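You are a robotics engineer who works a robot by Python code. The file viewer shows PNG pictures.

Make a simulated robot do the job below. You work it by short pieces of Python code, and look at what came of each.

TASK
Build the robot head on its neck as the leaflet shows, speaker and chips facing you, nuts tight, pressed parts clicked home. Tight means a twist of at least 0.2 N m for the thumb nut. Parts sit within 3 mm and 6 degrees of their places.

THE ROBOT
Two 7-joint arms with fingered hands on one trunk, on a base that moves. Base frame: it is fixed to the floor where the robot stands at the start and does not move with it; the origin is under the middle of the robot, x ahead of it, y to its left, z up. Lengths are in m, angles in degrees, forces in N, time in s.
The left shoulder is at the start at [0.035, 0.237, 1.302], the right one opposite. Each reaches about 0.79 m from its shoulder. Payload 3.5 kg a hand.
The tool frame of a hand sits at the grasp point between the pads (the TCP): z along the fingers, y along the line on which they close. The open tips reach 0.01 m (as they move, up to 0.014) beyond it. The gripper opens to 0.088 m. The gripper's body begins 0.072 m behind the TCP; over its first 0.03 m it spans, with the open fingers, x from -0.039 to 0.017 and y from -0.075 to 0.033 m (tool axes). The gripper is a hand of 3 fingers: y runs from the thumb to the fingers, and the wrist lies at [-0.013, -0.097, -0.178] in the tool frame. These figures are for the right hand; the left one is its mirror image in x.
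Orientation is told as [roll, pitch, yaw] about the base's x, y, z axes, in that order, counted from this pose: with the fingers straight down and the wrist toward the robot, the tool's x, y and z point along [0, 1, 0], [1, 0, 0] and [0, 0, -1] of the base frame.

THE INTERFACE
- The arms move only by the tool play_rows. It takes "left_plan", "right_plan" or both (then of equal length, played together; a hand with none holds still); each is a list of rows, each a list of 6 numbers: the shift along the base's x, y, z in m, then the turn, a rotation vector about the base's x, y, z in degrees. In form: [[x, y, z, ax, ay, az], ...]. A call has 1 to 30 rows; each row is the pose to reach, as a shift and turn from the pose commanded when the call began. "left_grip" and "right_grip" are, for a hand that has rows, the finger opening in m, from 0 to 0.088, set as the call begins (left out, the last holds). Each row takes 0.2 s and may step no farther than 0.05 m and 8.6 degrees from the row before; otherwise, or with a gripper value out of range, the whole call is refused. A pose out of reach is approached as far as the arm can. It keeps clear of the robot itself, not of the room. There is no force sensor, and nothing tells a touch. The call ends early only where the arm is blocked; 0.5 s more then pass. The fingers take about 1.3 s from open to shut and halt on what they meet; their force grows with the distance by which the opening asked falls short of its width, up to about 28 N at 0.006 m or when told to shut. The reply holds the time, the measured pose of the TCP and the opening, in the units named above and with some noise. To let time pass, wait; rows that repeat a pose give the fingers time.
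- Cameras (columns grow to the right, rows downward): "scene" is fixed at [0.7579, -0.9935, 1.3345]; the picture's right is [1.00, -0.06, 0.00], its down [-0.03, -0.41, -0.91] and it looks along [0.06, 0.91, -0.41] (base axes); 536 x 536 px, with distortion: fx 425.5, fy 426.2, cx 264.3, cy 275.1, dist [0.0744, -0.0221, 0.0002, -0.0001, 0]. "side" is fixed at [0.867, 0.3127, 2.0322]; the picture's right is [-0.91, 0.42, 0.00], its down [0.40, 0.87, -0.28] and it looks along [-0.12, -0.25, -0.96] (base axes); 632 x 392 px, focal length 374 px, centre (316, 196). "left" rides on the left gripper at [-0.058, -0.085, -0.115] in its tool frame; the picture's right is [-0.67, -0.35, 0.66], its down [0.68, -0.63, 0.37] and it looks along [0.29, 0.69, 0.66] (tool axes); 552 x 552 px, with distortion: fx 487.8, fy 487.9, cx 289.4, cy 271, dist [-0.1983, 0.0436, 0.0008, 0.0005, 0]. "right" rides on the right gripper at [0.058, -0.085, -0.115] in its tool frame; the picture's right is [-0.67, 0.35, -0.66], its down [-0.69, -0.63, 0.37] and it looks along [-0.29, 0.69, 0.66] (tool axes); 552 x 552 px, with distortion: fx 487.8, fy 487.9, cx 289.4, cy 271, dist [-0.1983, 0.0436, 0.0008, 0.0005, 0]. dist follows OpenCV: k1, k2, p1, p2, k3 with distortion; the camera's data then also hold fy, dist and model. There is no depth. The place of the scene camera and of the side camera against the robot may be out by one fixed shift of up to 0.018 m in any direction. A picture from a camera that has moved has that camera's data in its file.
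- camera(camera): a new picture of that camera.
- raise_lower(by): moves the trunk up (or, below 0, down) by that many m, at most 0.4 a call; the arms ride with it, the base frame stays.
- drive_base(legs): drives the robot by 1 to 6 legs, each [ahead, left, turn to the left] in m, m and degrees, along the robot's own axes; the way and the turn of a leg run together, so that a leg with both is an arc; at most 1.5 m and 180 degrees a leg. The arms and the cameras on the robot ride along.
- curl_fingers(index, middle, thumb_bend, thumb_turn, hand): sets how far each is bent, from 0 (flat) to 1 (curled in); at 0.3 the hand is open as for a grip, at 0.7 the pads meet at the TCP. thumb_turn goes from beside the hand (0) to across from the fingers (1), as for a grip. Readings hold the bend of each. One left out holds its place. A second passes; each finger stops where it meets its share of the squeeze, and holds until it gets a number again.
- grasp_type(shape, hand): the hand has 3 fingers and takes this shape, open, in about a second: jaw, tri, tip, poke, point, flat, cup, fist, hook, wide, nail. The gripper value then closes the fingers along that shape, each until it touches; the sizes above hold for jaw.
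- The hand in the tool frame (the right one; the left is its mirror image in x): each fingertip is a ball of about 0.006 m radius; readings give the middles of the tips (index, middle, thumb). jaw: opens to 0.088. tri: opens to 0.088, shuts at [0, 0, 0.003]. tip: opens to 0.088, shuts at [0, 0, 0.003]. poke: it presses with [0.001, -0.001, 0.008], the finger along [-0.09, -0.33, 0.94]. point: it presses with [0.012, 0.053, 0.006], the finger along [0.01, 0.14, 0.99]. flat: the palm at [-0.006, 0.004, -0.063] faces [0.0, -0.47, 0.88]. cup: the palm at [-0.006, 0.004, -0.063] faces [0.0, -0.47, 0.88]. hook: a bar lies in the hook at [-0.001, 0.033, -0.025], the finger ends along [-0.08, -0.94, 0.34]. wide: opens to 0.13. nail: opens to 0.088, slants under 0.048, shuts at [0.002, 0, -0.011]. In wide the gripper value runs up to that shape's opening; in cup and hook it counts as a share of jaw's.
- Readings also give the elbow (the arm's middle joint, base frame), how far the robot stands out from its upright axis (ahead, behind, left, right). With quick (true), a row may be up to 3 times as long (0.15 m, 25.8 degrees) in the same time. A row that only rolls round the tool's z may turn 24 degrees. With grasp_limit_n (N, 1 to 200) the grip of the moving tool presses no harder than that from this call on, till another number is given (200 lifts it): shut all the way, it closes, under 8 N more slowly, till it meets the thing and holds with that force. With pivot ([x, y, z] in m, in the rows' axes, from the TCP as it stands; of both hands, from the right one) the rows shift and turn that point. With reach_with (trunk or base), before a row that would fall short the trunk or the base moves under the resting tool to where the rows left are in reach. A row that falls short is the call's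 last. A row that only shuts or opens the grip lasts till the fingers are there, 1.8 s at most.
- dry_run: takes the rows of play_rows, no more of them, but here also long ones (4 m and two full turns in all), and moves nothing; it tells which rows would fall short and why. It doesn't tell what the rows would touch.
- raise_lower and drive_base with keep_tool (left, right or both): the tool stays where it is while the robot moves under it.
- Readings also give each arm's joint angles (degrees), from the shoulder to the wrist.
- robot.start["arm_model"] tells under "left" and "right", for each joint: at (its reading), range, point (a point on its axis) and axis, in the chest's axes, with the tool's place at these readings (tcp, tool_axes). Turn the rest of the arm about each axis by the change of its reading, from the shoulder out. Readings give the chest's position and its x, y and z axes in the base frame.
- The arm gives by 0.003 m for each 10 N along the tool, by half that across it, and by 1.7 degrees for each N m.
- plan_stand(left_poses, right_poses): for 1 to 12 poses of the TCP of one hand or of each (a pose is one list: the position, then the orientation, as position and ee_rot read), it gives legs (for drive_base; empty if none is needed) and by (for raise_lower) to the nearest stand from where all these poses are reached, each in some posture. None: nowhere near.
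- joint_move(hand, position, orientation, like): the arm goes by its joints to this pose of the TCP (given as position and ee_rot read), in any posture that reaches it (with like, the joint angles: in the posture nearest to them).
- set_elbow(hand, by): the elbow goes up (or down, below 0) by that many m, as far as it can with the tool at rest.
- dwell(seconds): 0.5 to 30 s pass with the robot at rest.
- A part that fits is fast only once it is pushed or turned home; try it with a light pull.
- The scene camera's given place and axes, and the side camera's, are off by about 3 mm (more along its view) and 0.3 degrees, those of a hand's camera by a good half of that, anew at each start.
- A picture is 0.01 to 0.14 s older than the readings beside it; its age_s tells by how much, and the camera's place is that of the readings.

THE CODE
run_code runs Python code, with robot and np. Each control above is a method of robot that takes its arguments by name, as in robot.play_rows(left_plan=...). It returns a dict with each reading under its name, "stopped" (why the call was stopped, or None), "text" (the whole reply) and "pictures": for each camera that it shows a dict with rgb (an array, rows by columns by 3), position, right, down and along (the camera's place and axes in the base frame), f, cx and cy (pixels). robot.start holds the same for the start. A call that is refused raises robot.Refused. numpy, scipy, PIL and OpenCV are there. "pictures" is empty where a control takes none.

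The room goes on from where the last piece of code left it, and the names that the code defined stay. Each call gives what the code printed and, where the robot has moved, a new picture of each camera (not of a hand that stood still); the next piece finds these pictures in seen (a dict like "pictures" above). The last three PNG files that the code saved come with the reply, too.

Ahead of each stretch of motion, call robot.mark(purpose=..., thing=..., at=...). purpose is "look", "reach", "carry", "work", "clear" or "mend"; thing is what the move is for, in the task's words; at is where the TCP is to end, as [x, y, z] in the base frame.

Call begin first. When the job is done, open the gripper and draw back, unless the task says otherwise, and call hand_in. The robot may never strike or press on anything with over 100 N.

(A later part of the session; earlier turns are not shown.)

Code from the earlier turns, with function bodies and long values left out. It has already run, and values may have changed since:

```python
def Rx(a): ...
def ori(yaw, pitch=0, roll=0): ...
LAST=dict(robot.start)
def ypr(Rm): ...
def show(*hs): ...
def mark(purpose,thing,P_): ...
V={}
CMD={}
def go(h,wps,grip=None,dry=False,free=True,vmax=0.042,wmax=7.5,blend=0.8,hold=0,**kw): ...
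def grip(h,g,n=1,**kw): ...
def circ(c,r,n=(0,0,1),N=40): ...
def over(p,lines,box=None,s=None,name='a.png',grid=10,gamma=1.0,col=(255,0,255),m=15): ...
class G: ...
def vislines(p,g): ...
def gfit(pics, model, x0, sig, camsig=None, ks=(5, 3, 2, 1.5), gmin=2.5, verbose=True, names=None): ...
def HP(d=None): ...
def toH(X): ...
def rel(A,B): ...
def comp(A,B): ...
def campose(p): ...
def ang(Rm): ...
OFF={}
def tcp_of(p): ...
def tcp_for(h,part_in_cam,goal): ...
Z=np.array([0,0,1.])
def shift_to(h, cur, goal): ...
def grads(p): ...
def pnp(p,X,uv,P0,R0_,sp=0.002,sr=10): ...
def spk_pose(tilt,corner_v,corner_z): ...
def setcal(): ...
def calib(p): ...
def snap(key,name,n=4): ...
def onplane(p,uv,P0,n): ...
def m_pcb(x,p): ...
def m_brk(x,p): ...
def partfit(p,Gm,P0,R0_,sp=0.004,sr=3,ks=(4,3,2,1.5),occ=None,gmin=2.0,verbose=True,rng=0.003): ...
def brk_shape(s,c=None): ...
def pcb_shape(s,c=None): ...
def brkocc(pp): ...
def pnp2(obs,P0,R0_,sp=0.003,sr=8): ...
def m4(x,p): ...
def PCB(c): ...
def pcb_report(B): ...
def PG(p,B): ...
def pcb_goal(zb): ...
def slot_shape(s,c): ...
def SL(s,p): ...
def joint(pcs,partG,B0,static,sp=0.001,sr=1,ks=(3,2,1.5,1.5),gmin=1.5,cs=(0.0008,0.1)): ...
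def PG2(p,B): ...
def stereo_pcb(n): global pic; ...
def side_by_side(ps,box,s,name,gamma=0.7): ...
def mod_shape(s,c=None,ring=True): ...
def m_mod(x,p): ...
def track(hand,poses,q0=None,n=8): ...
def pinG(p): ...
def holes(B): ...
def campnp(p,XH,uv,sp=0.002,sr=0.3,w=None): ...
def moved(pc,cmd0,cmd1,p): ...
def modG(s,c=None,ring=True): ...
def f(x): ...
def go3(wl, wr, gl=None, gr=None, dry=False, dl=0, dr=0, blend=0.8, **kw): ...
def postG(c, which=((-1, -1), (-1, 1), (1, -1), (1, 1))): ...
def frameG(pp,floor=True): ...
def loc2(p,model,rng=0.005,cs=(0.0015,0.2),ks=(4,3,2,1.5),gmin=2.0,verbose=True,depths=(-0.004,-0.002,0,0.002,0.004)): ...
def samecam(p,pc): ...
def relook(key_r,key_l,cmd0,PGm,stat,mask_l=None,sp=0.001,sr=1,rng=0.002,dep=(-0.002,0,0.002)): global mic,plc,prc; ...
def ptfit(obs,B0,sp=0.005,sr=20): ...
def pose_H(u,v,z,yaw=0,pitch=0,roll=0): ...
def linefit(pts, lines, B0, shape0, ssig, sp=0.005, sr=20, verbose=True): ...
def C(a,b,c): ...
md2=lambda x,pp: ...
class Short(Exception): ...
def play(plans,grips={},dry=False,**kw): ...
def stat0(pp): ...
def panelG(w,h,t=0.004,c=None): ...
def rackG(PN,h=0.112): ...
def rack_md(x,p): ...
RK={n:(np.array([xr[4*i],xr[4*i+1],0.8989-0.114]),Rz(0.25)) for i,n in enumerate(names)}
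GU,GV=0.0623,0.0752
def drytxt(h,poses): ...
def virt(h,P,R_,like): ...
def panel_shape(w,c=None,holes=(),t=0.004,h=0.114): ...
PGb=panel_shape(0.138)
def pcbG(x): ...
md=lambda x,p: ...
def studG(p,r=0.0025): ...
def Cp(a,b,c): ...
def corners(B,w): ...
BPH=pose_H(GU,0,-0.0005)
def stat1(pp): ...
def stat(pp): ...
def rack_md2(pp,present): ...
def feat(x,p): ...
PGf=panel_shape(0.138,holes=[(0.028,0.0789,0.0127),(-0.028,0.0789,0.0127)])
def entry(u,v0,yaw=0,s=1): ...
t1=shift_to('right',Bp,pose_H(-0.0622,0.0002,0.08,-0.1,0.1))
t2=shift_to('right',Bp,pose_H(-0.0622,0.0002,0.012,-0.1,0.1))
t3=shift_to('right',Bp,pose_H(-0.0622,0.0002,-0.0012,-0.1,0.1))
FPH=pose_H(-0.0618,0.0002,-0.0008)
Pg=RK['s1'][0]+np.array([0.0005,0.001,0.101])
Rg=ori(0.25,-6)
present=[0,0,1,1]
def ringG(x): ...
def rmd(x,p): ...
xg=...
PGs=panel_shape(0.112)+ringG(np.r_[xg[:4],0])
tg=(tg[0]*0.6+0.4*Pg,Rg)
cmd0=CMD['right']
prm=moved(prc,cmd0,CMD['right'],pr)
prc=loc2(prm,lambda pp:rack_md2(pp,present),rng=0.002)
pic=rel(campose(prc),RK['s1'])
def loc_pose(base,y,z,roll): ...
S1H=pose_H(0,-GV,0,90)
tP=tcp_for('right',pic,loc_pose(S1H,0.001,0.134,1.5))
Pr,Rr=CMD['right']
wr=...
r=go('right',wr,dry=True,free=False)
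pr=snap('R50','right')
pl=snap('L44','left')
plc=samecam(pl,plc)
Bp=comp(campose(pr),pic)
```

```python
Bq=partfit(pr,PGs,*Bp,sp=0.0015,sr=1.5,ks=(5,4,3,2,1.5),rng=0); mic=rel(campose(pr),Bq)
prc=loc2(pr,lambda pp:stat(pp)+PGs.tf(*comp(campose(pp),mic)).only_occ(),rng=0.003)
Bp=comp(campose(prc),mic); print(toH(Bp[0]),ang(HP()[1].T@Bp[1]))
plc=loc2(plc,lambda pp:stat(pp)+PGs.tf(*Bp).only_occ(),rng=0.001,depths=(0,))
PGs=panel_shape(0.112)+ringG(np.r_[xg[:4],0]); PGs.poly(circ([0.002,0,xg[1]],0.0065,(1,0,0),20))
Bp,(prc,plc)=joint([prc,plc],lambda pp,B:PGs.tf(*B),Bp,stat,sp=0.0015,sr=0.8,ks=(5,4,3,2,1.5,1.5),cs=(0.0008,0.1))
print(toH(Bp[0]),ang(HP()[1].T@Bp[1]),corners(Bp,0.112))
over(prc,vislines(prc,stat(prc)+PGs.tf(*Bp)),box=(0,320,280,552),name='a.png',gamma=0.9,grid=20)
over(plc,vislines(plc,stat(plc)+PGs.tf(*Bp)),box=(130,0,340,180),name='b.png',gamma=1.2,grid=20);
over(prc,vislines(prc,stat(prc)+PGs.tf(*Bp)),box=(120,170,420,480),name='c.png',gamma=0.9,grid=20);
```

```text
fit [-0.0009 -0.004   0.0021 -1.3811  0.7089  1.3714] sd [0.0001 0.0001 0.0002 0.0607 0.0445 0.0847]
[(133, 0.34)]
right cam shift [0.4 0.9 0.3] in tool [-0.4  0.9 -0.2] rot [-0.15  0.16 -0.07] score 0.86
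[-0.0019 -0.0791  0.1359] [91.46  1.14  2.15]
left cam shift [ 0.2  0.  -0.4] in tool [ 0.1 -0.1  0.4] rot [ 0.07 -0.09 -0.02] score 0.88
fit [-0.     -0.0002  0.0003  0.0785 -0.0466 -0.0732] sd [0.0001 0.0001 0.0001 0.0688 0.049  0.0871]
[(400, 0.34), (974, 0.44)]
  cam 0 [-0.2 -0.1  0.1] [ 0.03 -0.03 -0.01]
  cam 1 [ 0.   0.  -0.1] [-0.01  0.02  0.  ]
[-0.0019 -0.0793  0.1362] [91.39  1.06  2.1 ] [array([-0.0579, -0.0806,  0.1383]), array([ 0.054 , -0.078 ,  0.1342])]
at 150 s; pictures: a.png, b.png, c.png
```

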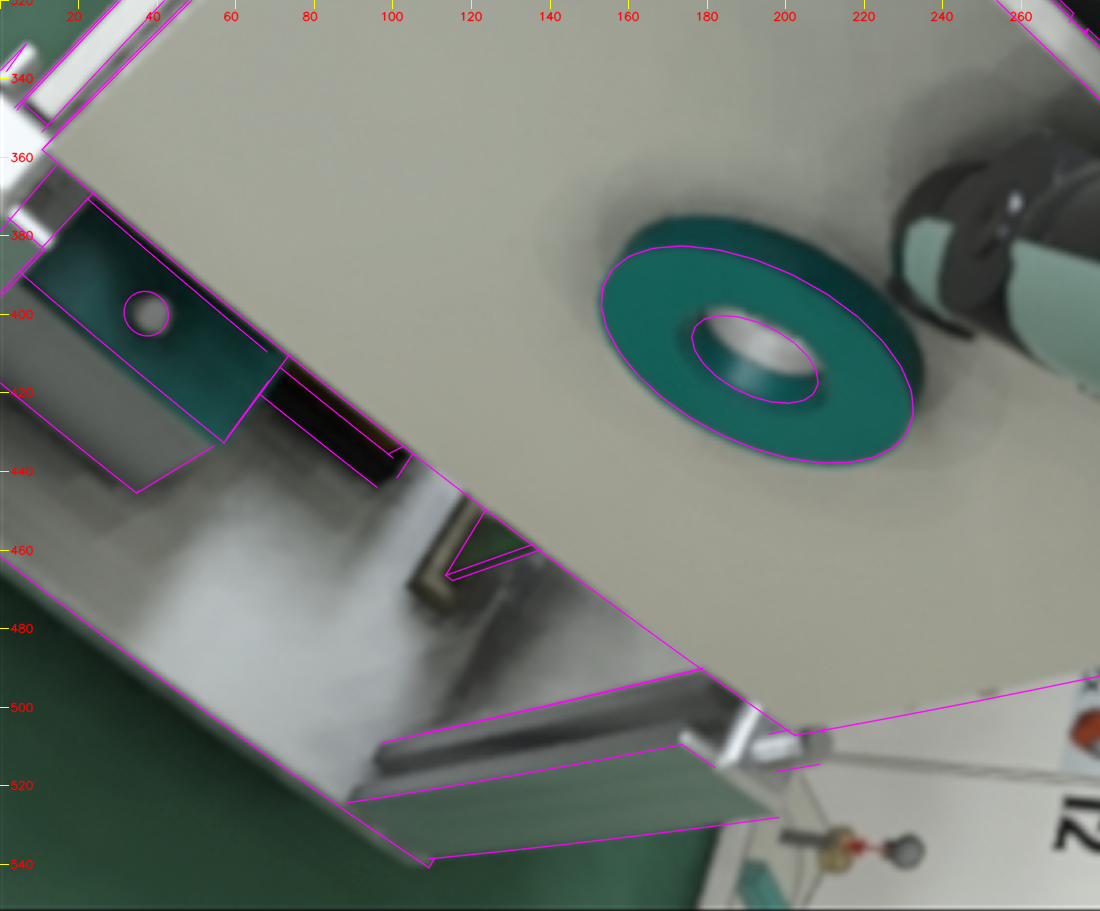

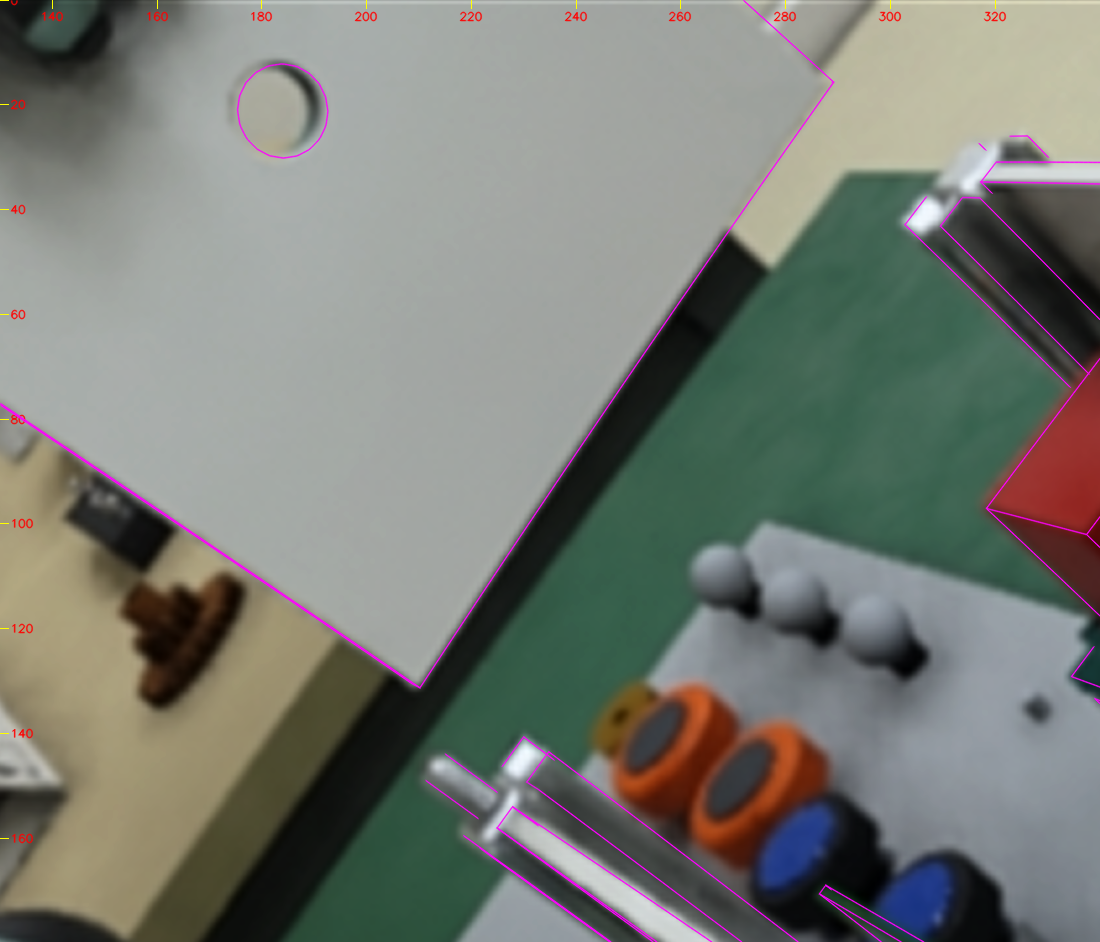

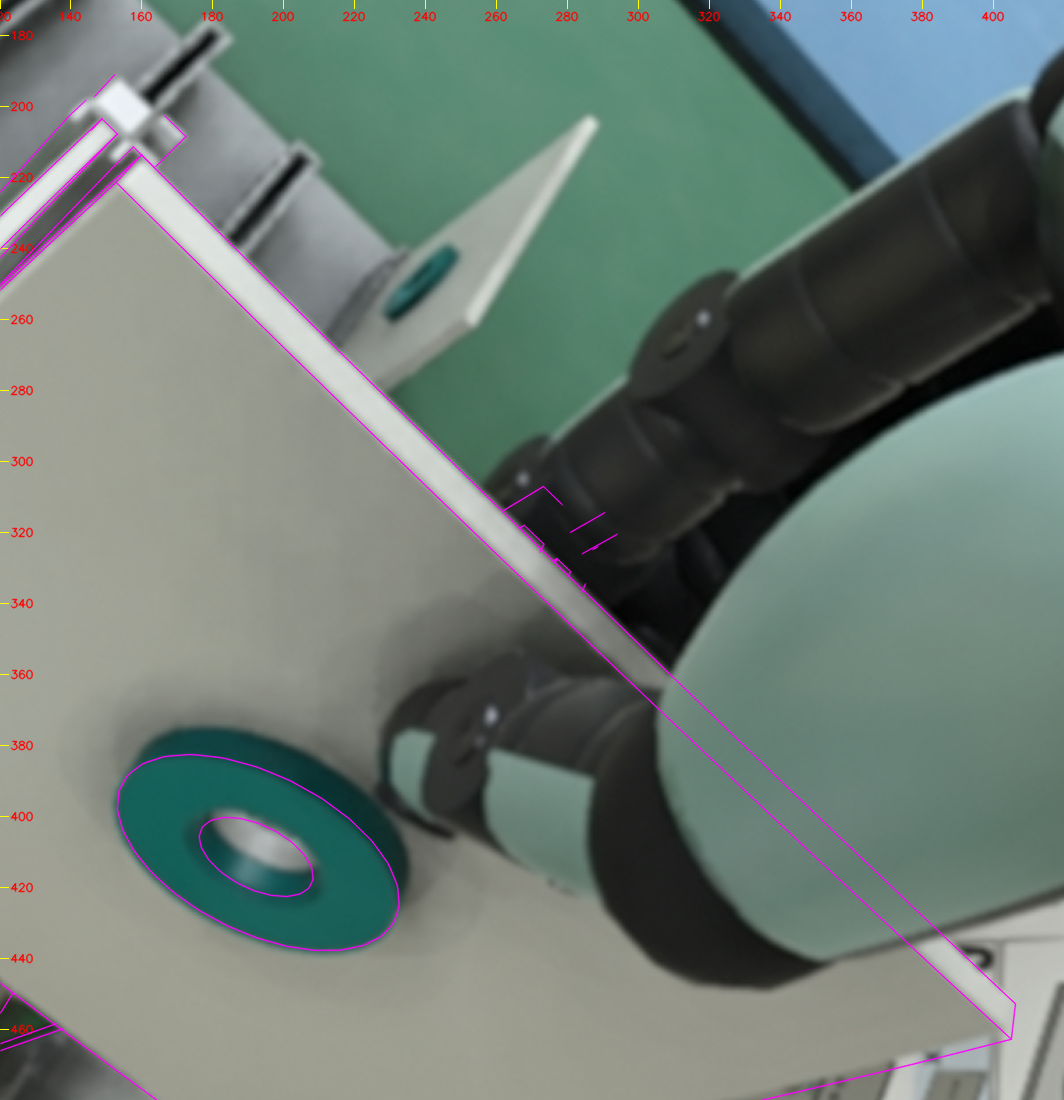

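```python
mic=rel(campose(prc),Bp)
def entry2(base,s=1,k=1.2):
    return [loc_pose(base,s*0.0013,0.127,2*s*k),loc_pose(base,s*0.0013,0.1215,2*s*k),loc_pose(base,s*0.0011,0.1173,2*s*k),loc_pose(base,s*0.0009,0.1138,2.1*s*k),loc_pose(base,-s*0.0009,0.1134,2*s*k),loc_pose(base,-s*0.0009,0.1105,1.1*s*k),loc_pose(base,-s*0.0004,0.1055,0.3*s*k)]
S1H=pose_H(0.0002,-GV,0,90)
ps=[shift_to('right',Bp,s) for s in entry2(S1H)]
cmd0=CMD['right']
play({'right':ps}); show()
Bp=relook('R51','L45',cmd0,PGs,stat,None,rng=0.002,dep=(0,),sp=0.0007,sr=0.4); print(corners(Bp,0.112))
over(prc,vislines(prc,stat(prc)+PGs.tf(*Bp)),box=(0,280,320,552),name='a.png',gamma=0.9,grid=20)
over(plc,vislines(plc,stat(plc)+PGs.tf(*Bp)),box=(140,0,350,180),name='b.png',gamma=1.2,grid=20);
```

```text
left [ 0.7557 -0.001   0.9955] ypr [-103.    -6.1   -0.1] open 0.0266 q [81.5, 51.7, -66.6, 61.3, 159.6, -97.3, -51.8] elb [0.522 0.202 1.168]
right [ 0.6554 -0.2614  1.0421] ypr [89.9 -7.1 -0.6] open 0.0003 q [66.1, 53.8, -40.4, 105.1, 127.2, -83.5, -6.6] elb [ 0.501 -0.599  1.117]
t 152.1 base [ 0.1955 -0.1846] 0.6 chest [ 0.2045 -0.185   1.1723]
right cam shift [-0.1  0.4  0.3] in tool [ 0.1  0.5 -0.3] rot [ 0.09 -0.11 -0.03] score 0.84
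by the hand [ 0.0001 -0.0747  0.1057] [90.13  0.03  0.43]
left cam shift [-0.   0.3 -0.2] in tool [-0.1 -0.3  0.2] rot [ 0.02 -0.06  0.03] score 0.88
fit [ 0.0001 -0.0003 -0.0002 -0.1575 -0.0467 -0.194 ] sd [0.0001 0.0001 0.0001 0.0674 0.0489 0.0916]
[(467, 0.26), (960, 0.45)]
  cam 0 [-0.  -0.1 -0.2] [ 0.02 -0.   -0.  ]
  cam 1 [ 0.   0.2 -0.1] [-0.03  0.01  0.01]
part in H [ 0.0002 -0.075   0.1055] [89.93  0.18  0.38]
[array([-0.0558, -0.0749,  0.1059]), array([ 0.0562, -0.0751,  0.1051])]
at 152 s; pictures: scene, right, side, a.png, b.png
```

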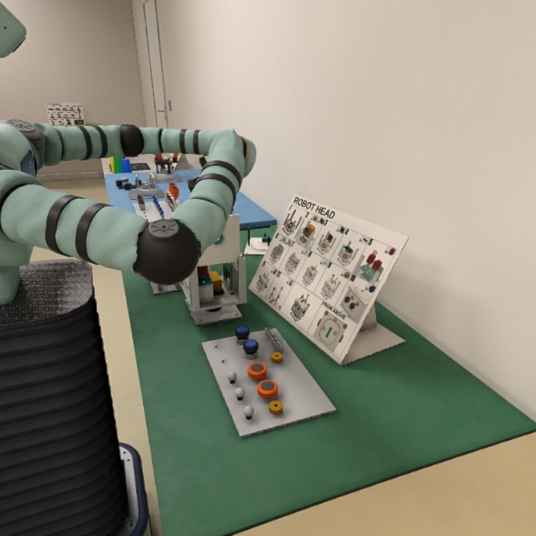

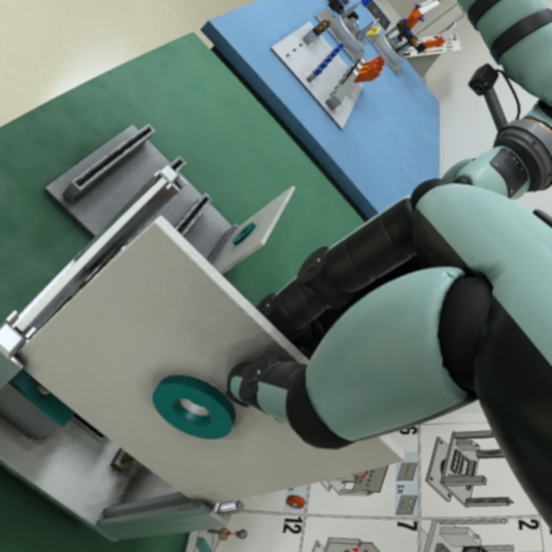

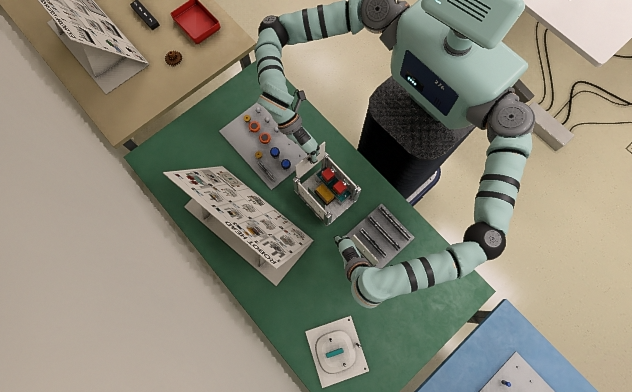

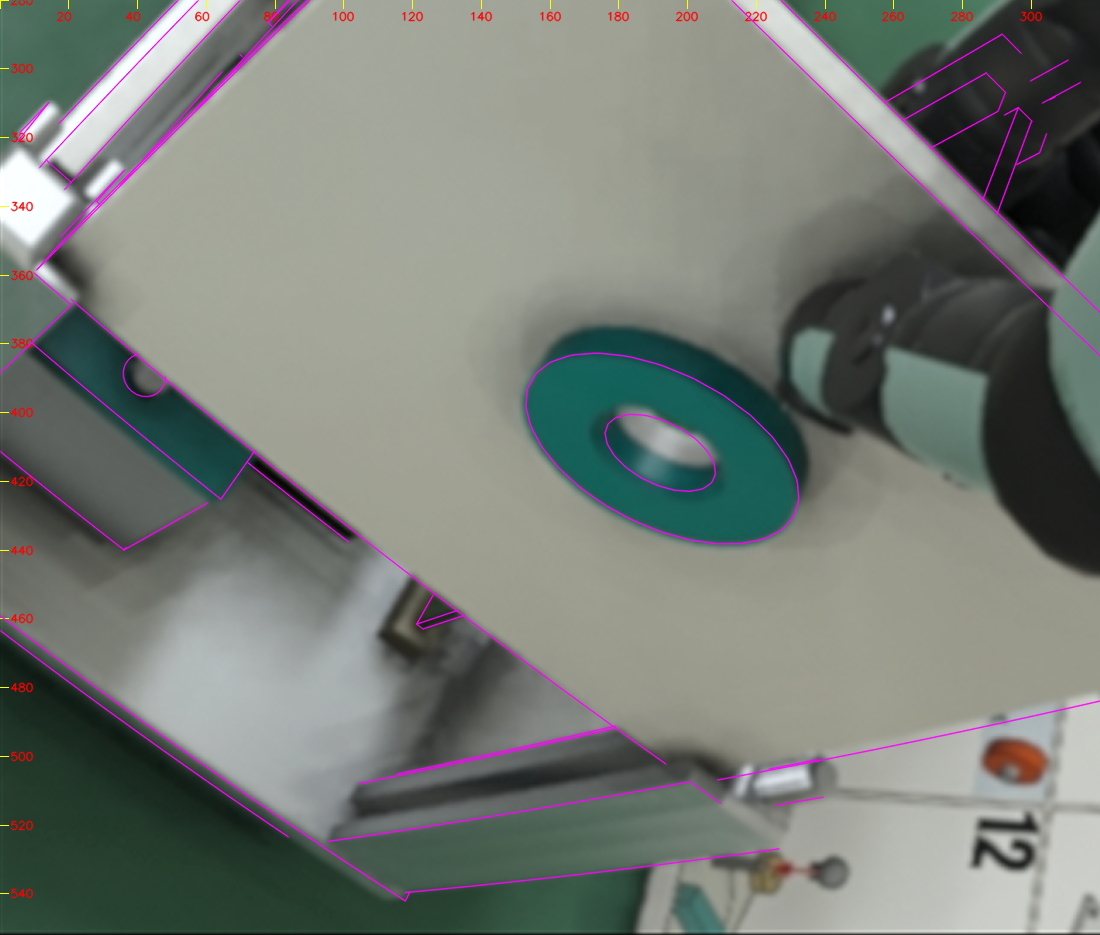

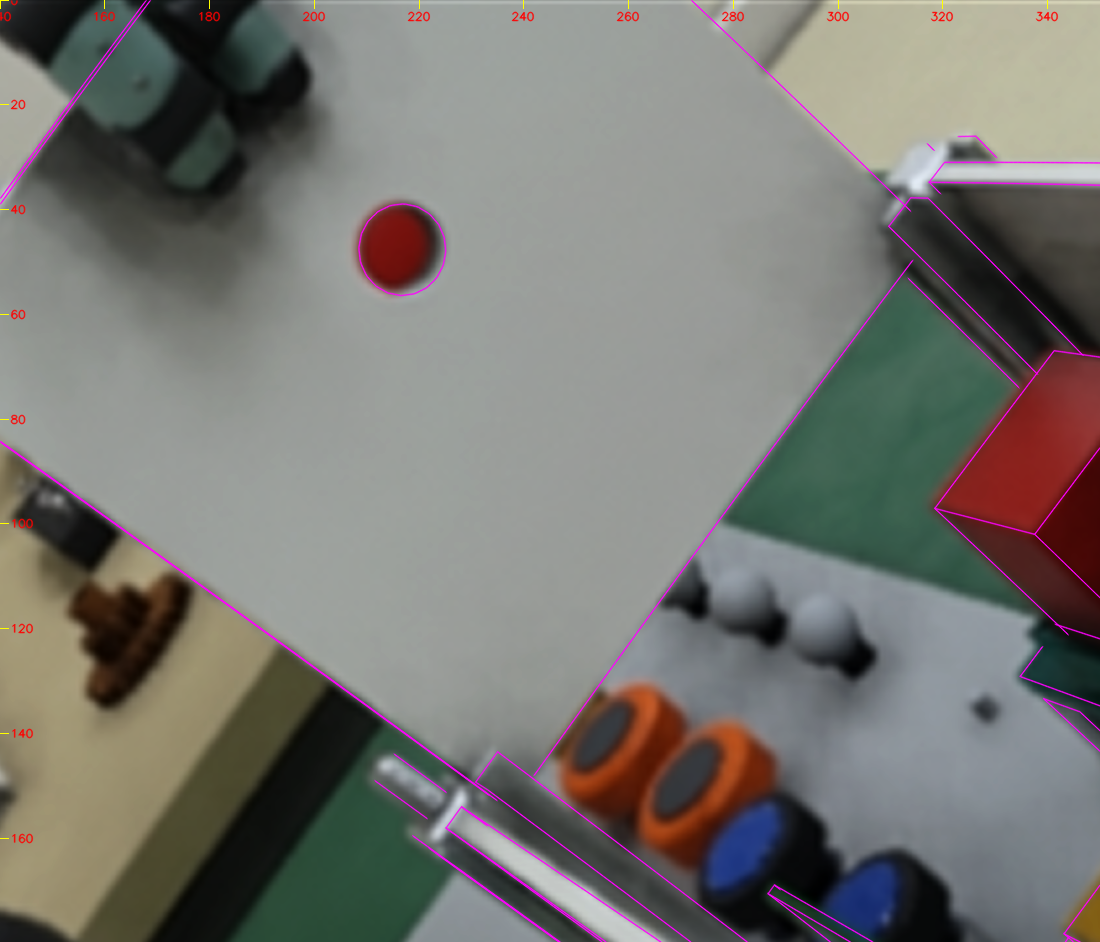

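```python
cmd0=CMD['right']
t1,t2,t3=[shift_to('right',Bp,loc_pose(S1H,0,z,0)) for z in(0.088,0.012,-0.0012)]
wr=[(*t1,0.012),(*t2,0.022),(*t3,0.008)]
r=go('right',wr,dry=True,free=False); assert 'every row' in r['text']
go('right',wr,free=False,blend=0.5)
Bp=relook('R52','L46',cmd0,PGs,stat,None,rng=0.003,dep=(-0.002,0,0.002),sp=0.001,sr=0.4); print(corners(Bp,0.112))
S1H=pose_H(0.0002,-GV,-0.0007,90)
over(plc,vislines(plc,stat(plc)+PGs.tf(*S1H)),box=(190,0,420,200),name='b.png',gamma=0.7,grid=20);
over(prc,vislines(prc,stat(prc)+PGs.tf(*S1H)),box=(0,100,500,552),name='c.png',gamma=0.9,grid=20);
```

```text
every row is in reach
right fingertips at the last pose, as now bent (base frame): [[0.697, -0.063, 0.934], [0.71, -0.059, 0.934], [0.704, -0.071, 0.934]]
right 9 rows; at [ 0.655  -0.2635  0.9372] ypr [90. -7. -1.] err mm [-1.2  0.7  0.9] open 0.0003 t 154.2
right cam shift [-0.1  0.  -0.2] in tool [0.1 0.  0.2] rot [-0.23 -0.06 -0.02] score 0.86
by the hand [ 0.0003 -0.0758 -0.0016] [90.06  0.02  0.  ]
left cam shift [ 0.3 -0.5  0.1] in tool [ 0.4  0.5 -0.1] rot [0.03 0.1  0.01] score 0.88
fit [-0.0005 -0.0005  0.0005 -0.1711  0.2492  0.0233] sd [0.0001 0.0002 0.0001 0.1347 0.0863 0.1781]
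[(451, 0.28), (920, 0.49)]
  cam 0 [-0.   0.1  0. ] [-0.03 -0.02 -0.01]
  cam 1 [-0.  -0.   0.1] [0.01 0.   0.01]
part in H [-0.0001 -0.0763 -0.0011] [90.09  0.19  0.25]
[array([-0.0561, -0.0763, -0.0008]), array([ 0.0559, -0.0762, -0.0013])]
at 154 s; pictures: scene, right, side, b.png, c.png
```

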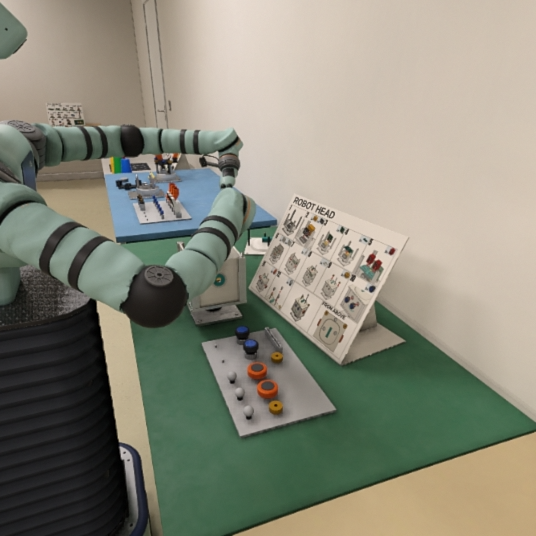

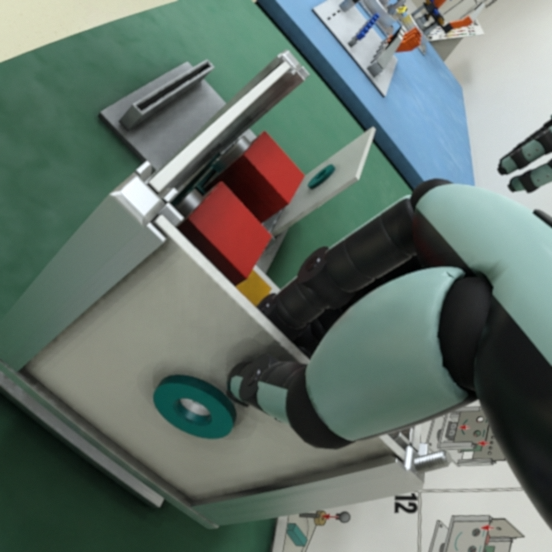

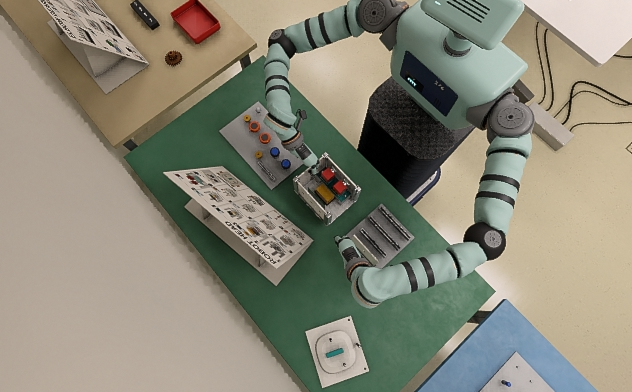

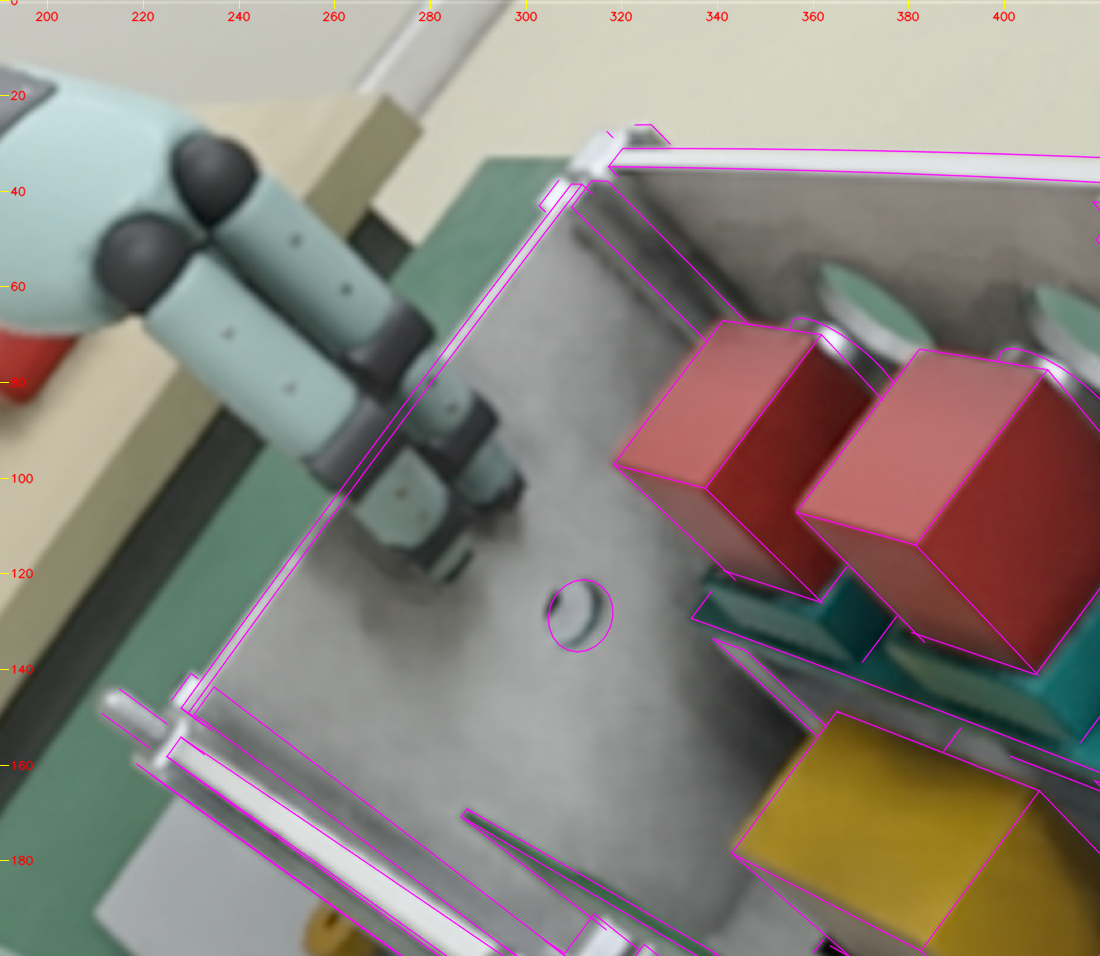

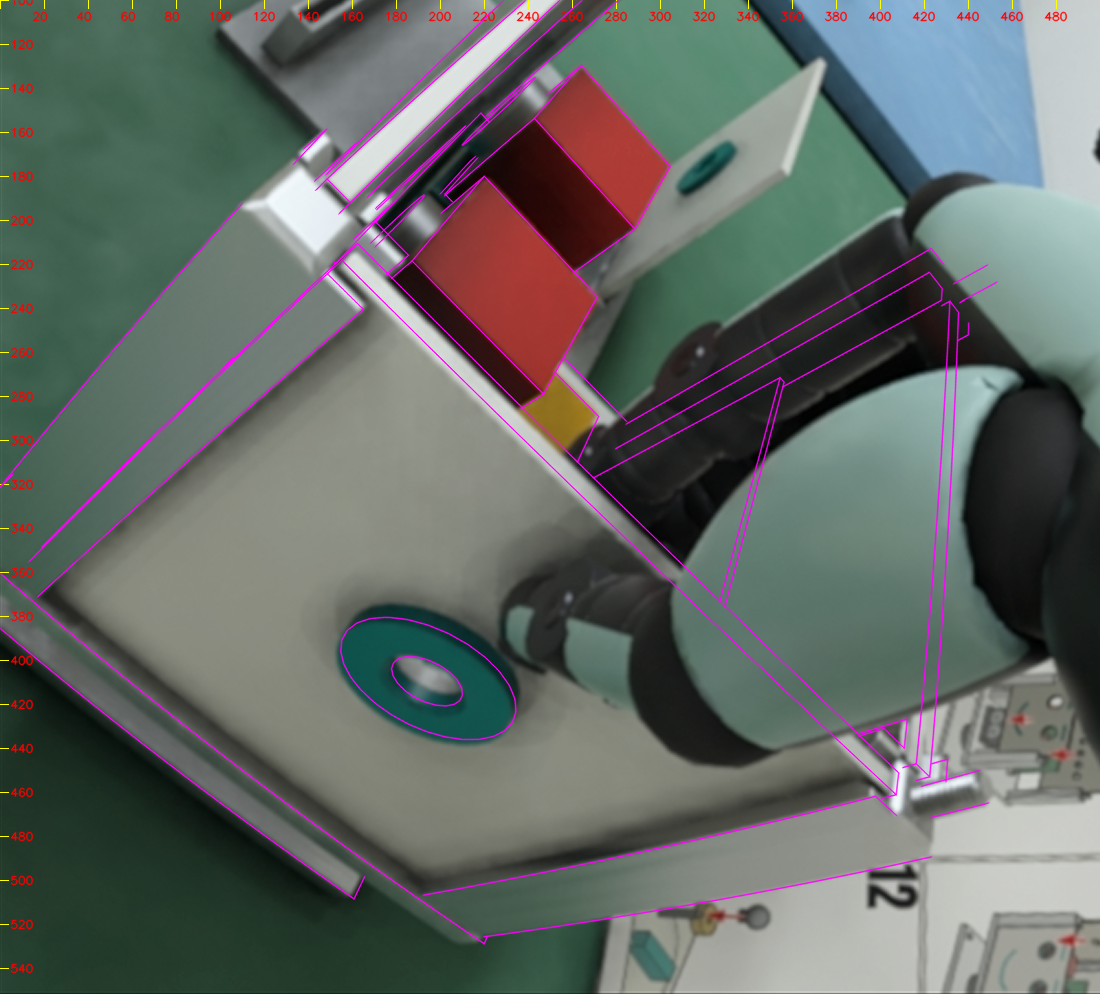

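```python
PANELS=PGb.tf(*BPH)+PGf.tf(*FPH)+PGs.tf(*S1H)
PARKR2=(np.array([0.755,-0.379,0.995]),ori(103,-6))
Pr,Rr=CMD['right']
Pg=RK['s2'][0]+np.array([0.0005,-0.001,0.101]); Rg=ori(0.25,-6)
wr=[(Pr+0.02*Z,Rr,0.015),(Pr+np.array([0.01,-0.015,0.055]),Rr),PARKR2]
wl=[(Pg+np.array([0.01,-0.005,0.075]),ori(-12,-6)),(Pg+0.033*Z,Rg,0.025)]
r=go3(wl,wr,dry=True); assert 'every row' in r['text']
mark('clear','right side panel',PARKR2[0])
grip('right',0.018,1)
mark('reach','left side panel',Pg)
go3(wl,wr,gl=0.022)
pl=snap('L47','left'); pr=snap('R53','right')
present=[0,0,0,1]
def rack3(pp): return rack_md2(pp,present)+ringG(np.r_[xg[:4],0]).tf(*RK['s2'])
plc=loc2(pl,rack3,rng=0.004)
print('tcp by the camera',tcp_of(plc)[0],ypr(tcp_of(plc)[1]),'cmd',CMD['left'][0])
over(plc,vislines(plc,rack3(plc)),box=(0,0,552,552),name='a.png',gamma=0.8,grid=20)
prc=loc2(pr,stat)
over(prc,vislines(prc,stat(prc)),name='b.png',gamma=0.8,grid=20);
```

```text
every row is in reach
left fingertips at the last pose, as now bent (base frame): [[0.673, 0.225, 0.918], [0.669, 0.239, 0.918], [0.635, 0.219, 0.915]]
right fingertips at the last pose, as now bent (base frame): [[0.824, -0.147, 0.993], [0.836, -0.139, 0.993], [0.833, -0.152, 0.993]]
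right open 0.0196 at [ 0.6549 -0.2635  0.9358] ypr [90.  -6.9 -0.9] tips [[0.0048, 0.0148, 0.0032], [-0.0091, 0.0148, 0.0032], [-0.0003, -0.0155, 0.002]] t 155.4
16 rows
left [0.6904 0.028  0.9203] ypr [ 0.2 -5.9 -0.1] open 0.0202 q [68.5, 70.5, -74.3, 124.1, 56.4, -78.3, 105.7] elb [0.443 0.292 1.158]
right [ 0.7536 -0.3786  0.9965] ypr [103.4  -6.1   0.2] open 0.0204 q [69.8, 48.5, -40.9, 63.2, 148.4, -112.2, -38.7] elb [ 0.518 -0.573  1.118]
t 159.0 base [ 0.1955 -0.1846] 0.6 chest [ 0.2044 -0.1849  1.1695]
left cam shift [-0.8  0.6 -1. ] in tool [ 0.6 -0.9  0.9] rot [-0.04  0.   -0.14] score 0.92
tcp by the camera [0.6894 0.0285 0.9201] [ 0.4232 -6.0423 -0.1612] cmd [0.6899 0.0298 0.9189]
right cam shift [1.1 0.6 3.5] in tool [-1.2  0.7 -3.5] rot [-0.42 -0.31  0.19] score 0.83
at 159 s; pictures: scene, right, left, side, a.png, b.png
```

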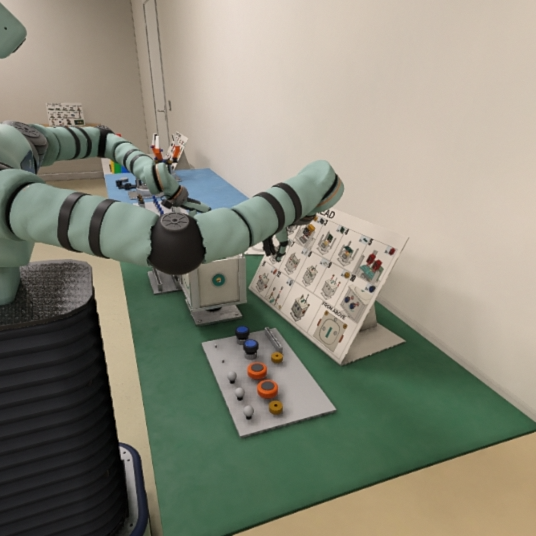

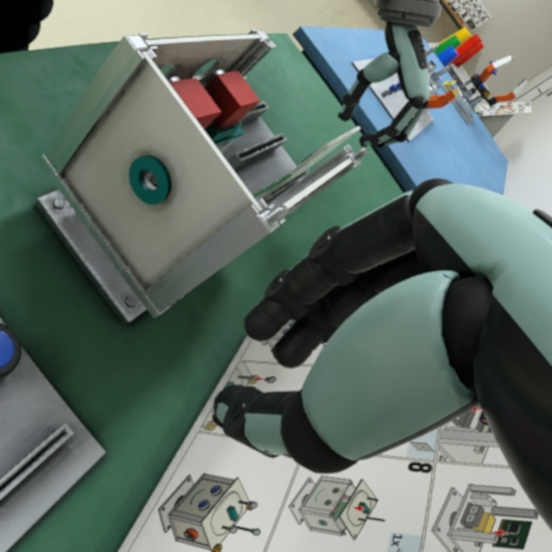

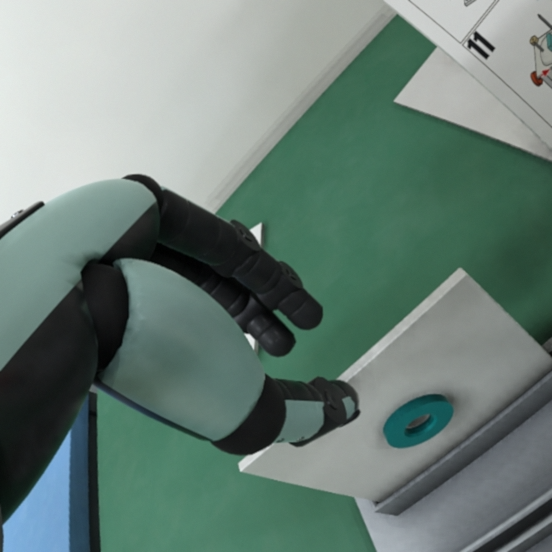

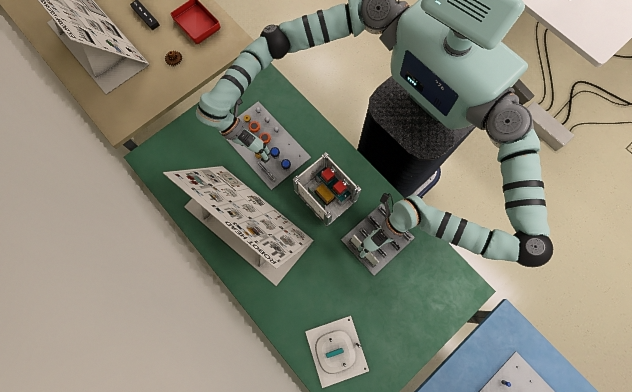

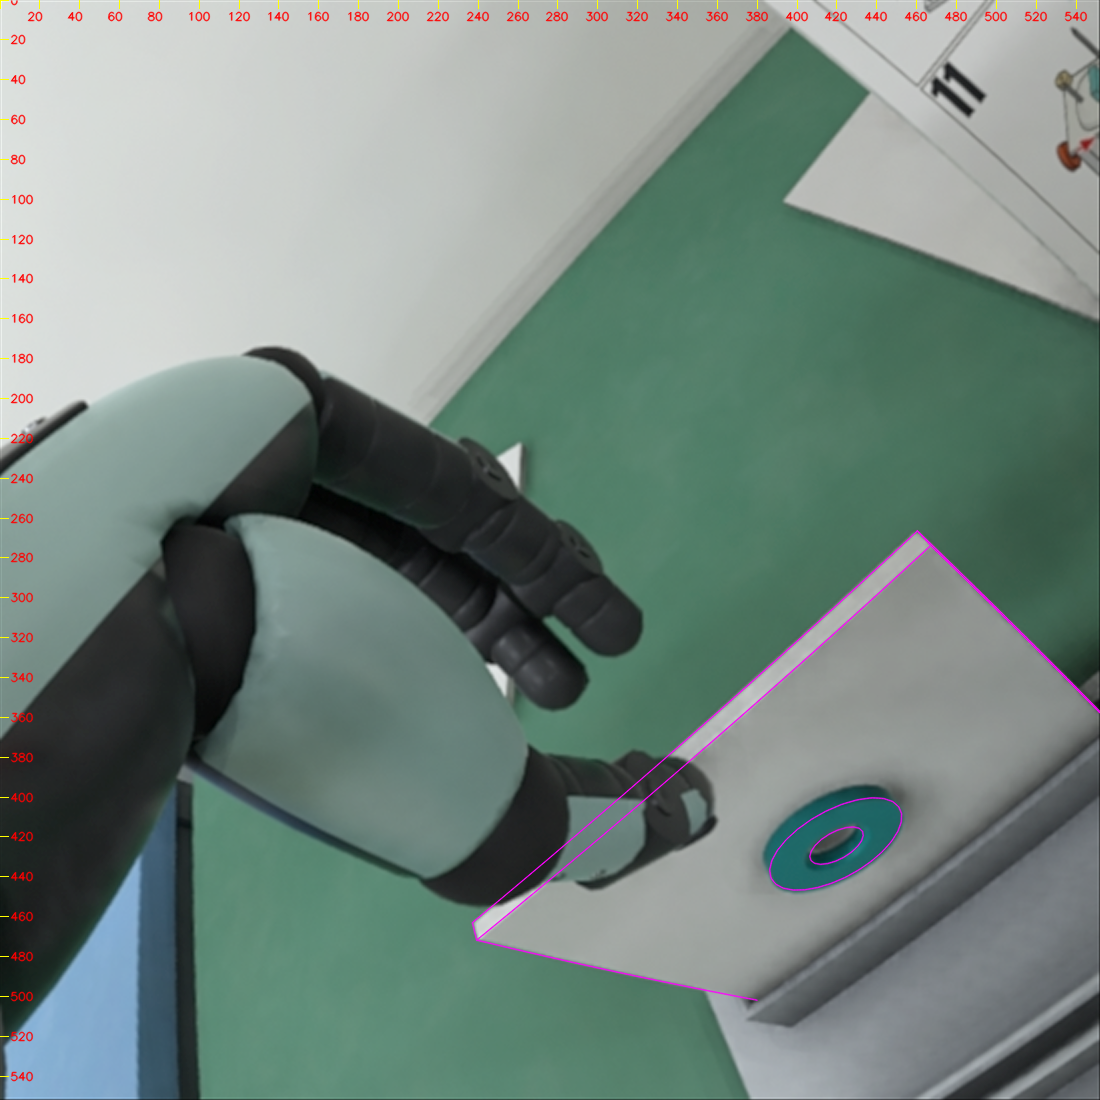

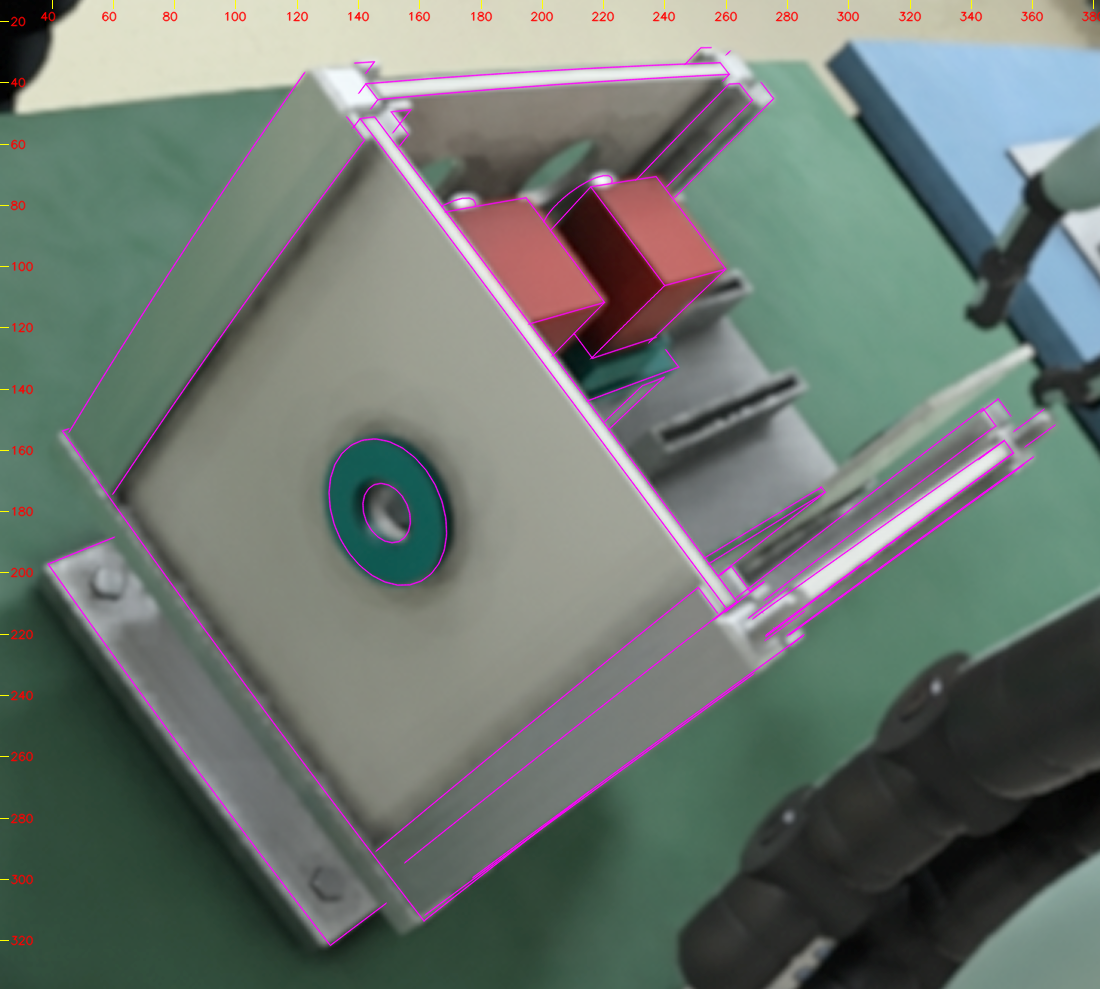

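```python
tg=shift_to('left',tcp_of(plc),(Pg,Rg)); tg=(tg[0],Rg); print(tg[0])
cmd0=CMD['left']
go('left',[(tg[0],tg[1],0.018)],free=False)
grip('left',0.0,2,grasp_limit_n=200)
pl=snap('L48','left'); plm=moved(plc,cmd0,CMD['left'],pl)
plc=loc2(plm,rack3,rng=0.002)
lic=rel(campose(plc),RK['s2']); print('in tool',comp(OFF['left'],lic)[0])
S2H=pose_H(0.0001,GV,0,-90)
tP=tcp_for('left',lic,loc_pose(S2H,-0.001,0.134,-1.8)); print(tP[0],ypr(tP[1]))
Pl,Rl=CMD['left']
wl=[(Pl+0.025*Z,Rl,0.015),(Pl+0.11*Z,ori(-5,-6)),(np.array([0.68,0.0,1.085]),ori(-45,-6)),(np.array([0.66,-0.095,1.092]),ori(-85,-6)),(tP[0]+0.012*Z,tP[1]),(tP[0],tP[1],0.012)]
r=go('left',wl,dry=True,free=False); assert 'every row' in r['text']
assert LAST['left_opening']<0.004
mark('carry','left side panel',tP[0]-0.134*Z)
go('left',wl,free=False,blend=0.6)
pl=snap('L49','left'); pr=snap('R54','right'); prc=samecam(pr,prc)
Bp=comp(campose(pl),lic)
Bq=partfit(pl,PGs,*Bp,sp=0.0015,sr=1.5,ks=(5,4,3,2,1.5),rng=0); lic=rel(campose(pl),Bq)
plc=loc2(pl,lambda pp:stat(pp)+PGs.tf(*comp(campose(pp),lic)).only_occ(),rng=0.004)
Bp=comp(campose(plc),lic); print(toH(Bp[0]),ang(HP()[1].T@Bp[1]))
prc=loc2(prc,lambda pp:stat(pp)+PGs.tf(*Bp).only_occ(),rng=0.001,depths=(0,))
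Bp,(prc,plc)=joint([prc,plc],lambda pp,B:PGs.tf(*B),Bp,stat,sp=0.0015,sr=0.8,ks=(5,4,3,2,1.5,1.5),cs=(0.0008,0.1))
print(toH(Bp[0]),ang(HP()[1].T@Bp[1]),corners(Bp,0.112))
over(plc,vislines(plc,stat(plc)+PGs.tf(*Bp)),box=(130,130,552,552),name='a.png',gamma=0.9,grid=20)
over(prc,vislines(prc,stat(prc)+PGs.tf(*Bp)),box=(230,0,460,190),name='b.png',gamma=1.2,grid=20);
```

```text
[0.6904 0.0312 0.8847]
left 4 rows; at [0.6893 0.0313 0.8843] ypr [ 0.1 -5.9  0. ] err mm [-1.1  0.1 -0.4] open 0.0202 t 160.2
left open 0.0002 at [0.6894 0.031  0.8843] ypr [ 0.1 -5.9 -0.1] tips [[-0.0051, 0.0043, 0.0027], [0.0116, 0.0039, 0.0032], [0.0002, -0.0055, 0.002]] t 161.7
left cam shift [-0.2  0.8 -2.2] in tool [ 0.8 -0.4  2.1] rot [ 0.17  0.12 -0.02] score 0.9
in tool [ 0.0012 -0.011   0.0982]
[ 0.6569 -0.1149  1.0703] [-89.4902  -6.0754  -2.0997]
every row is in reach
left fingertips at the last pose, as now bent (base frame): [[0.659, 0.071, 1.068], [0.675, 0.075, 1.067], [0.661, 0.082, 1.068]]
left 18 rows; at [ 0.6563 -0.1162  1.0703] ypr [-89.4  -6.   -2.1] err mm [-0.5 -1.3  0. ] open 0.0002 t 166.3
fit [ 0.0008  0.0031  0.0011  0.7402 -0.3474  0.4483] sd [0.0001 0.0001 0.0001 0.0585 0.0543 0.0925]
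[(105, 0.28)]
left cam shift [-0.6 -0.6 -0. ] in tool [-0.6  0.6  0.1] rot [-0.11  0.07  0.13] score 0.85
[-0.0004  0.0777  0.1358] [-89.3    0.88  -1.4 ]
right cam shift [-0.2 -0.3 -0. ] in tool [ 0.3 -0.2  0. ] rot [-0.02  0.03 -0.02] score 0.84
fit [ 0.0023 -0.0008 -0.0023  0.7635 -1.1601  0.4886] sd [0.0001 0.0001 0.0001 0.0732 0.0483 0.0866]
[(683, 0.46), (477, 0.26)]
  cam 0 [-0.4 -0.1 -0.3] [ 0.11 -0.12  0.01]
  cam 1 [ 0.2  0.1 -0.6] [-0.03 -0.02 -0.06]
[0.0019 0.0769 0.1335] [-88.79   1.62  -0.22] [array([0.0579, 0.0781, 0.1333]), array([-0.0541,  0.0757,  0.1337])]
at 166 s; pictures: scene, left, side, a.png, b.png
```

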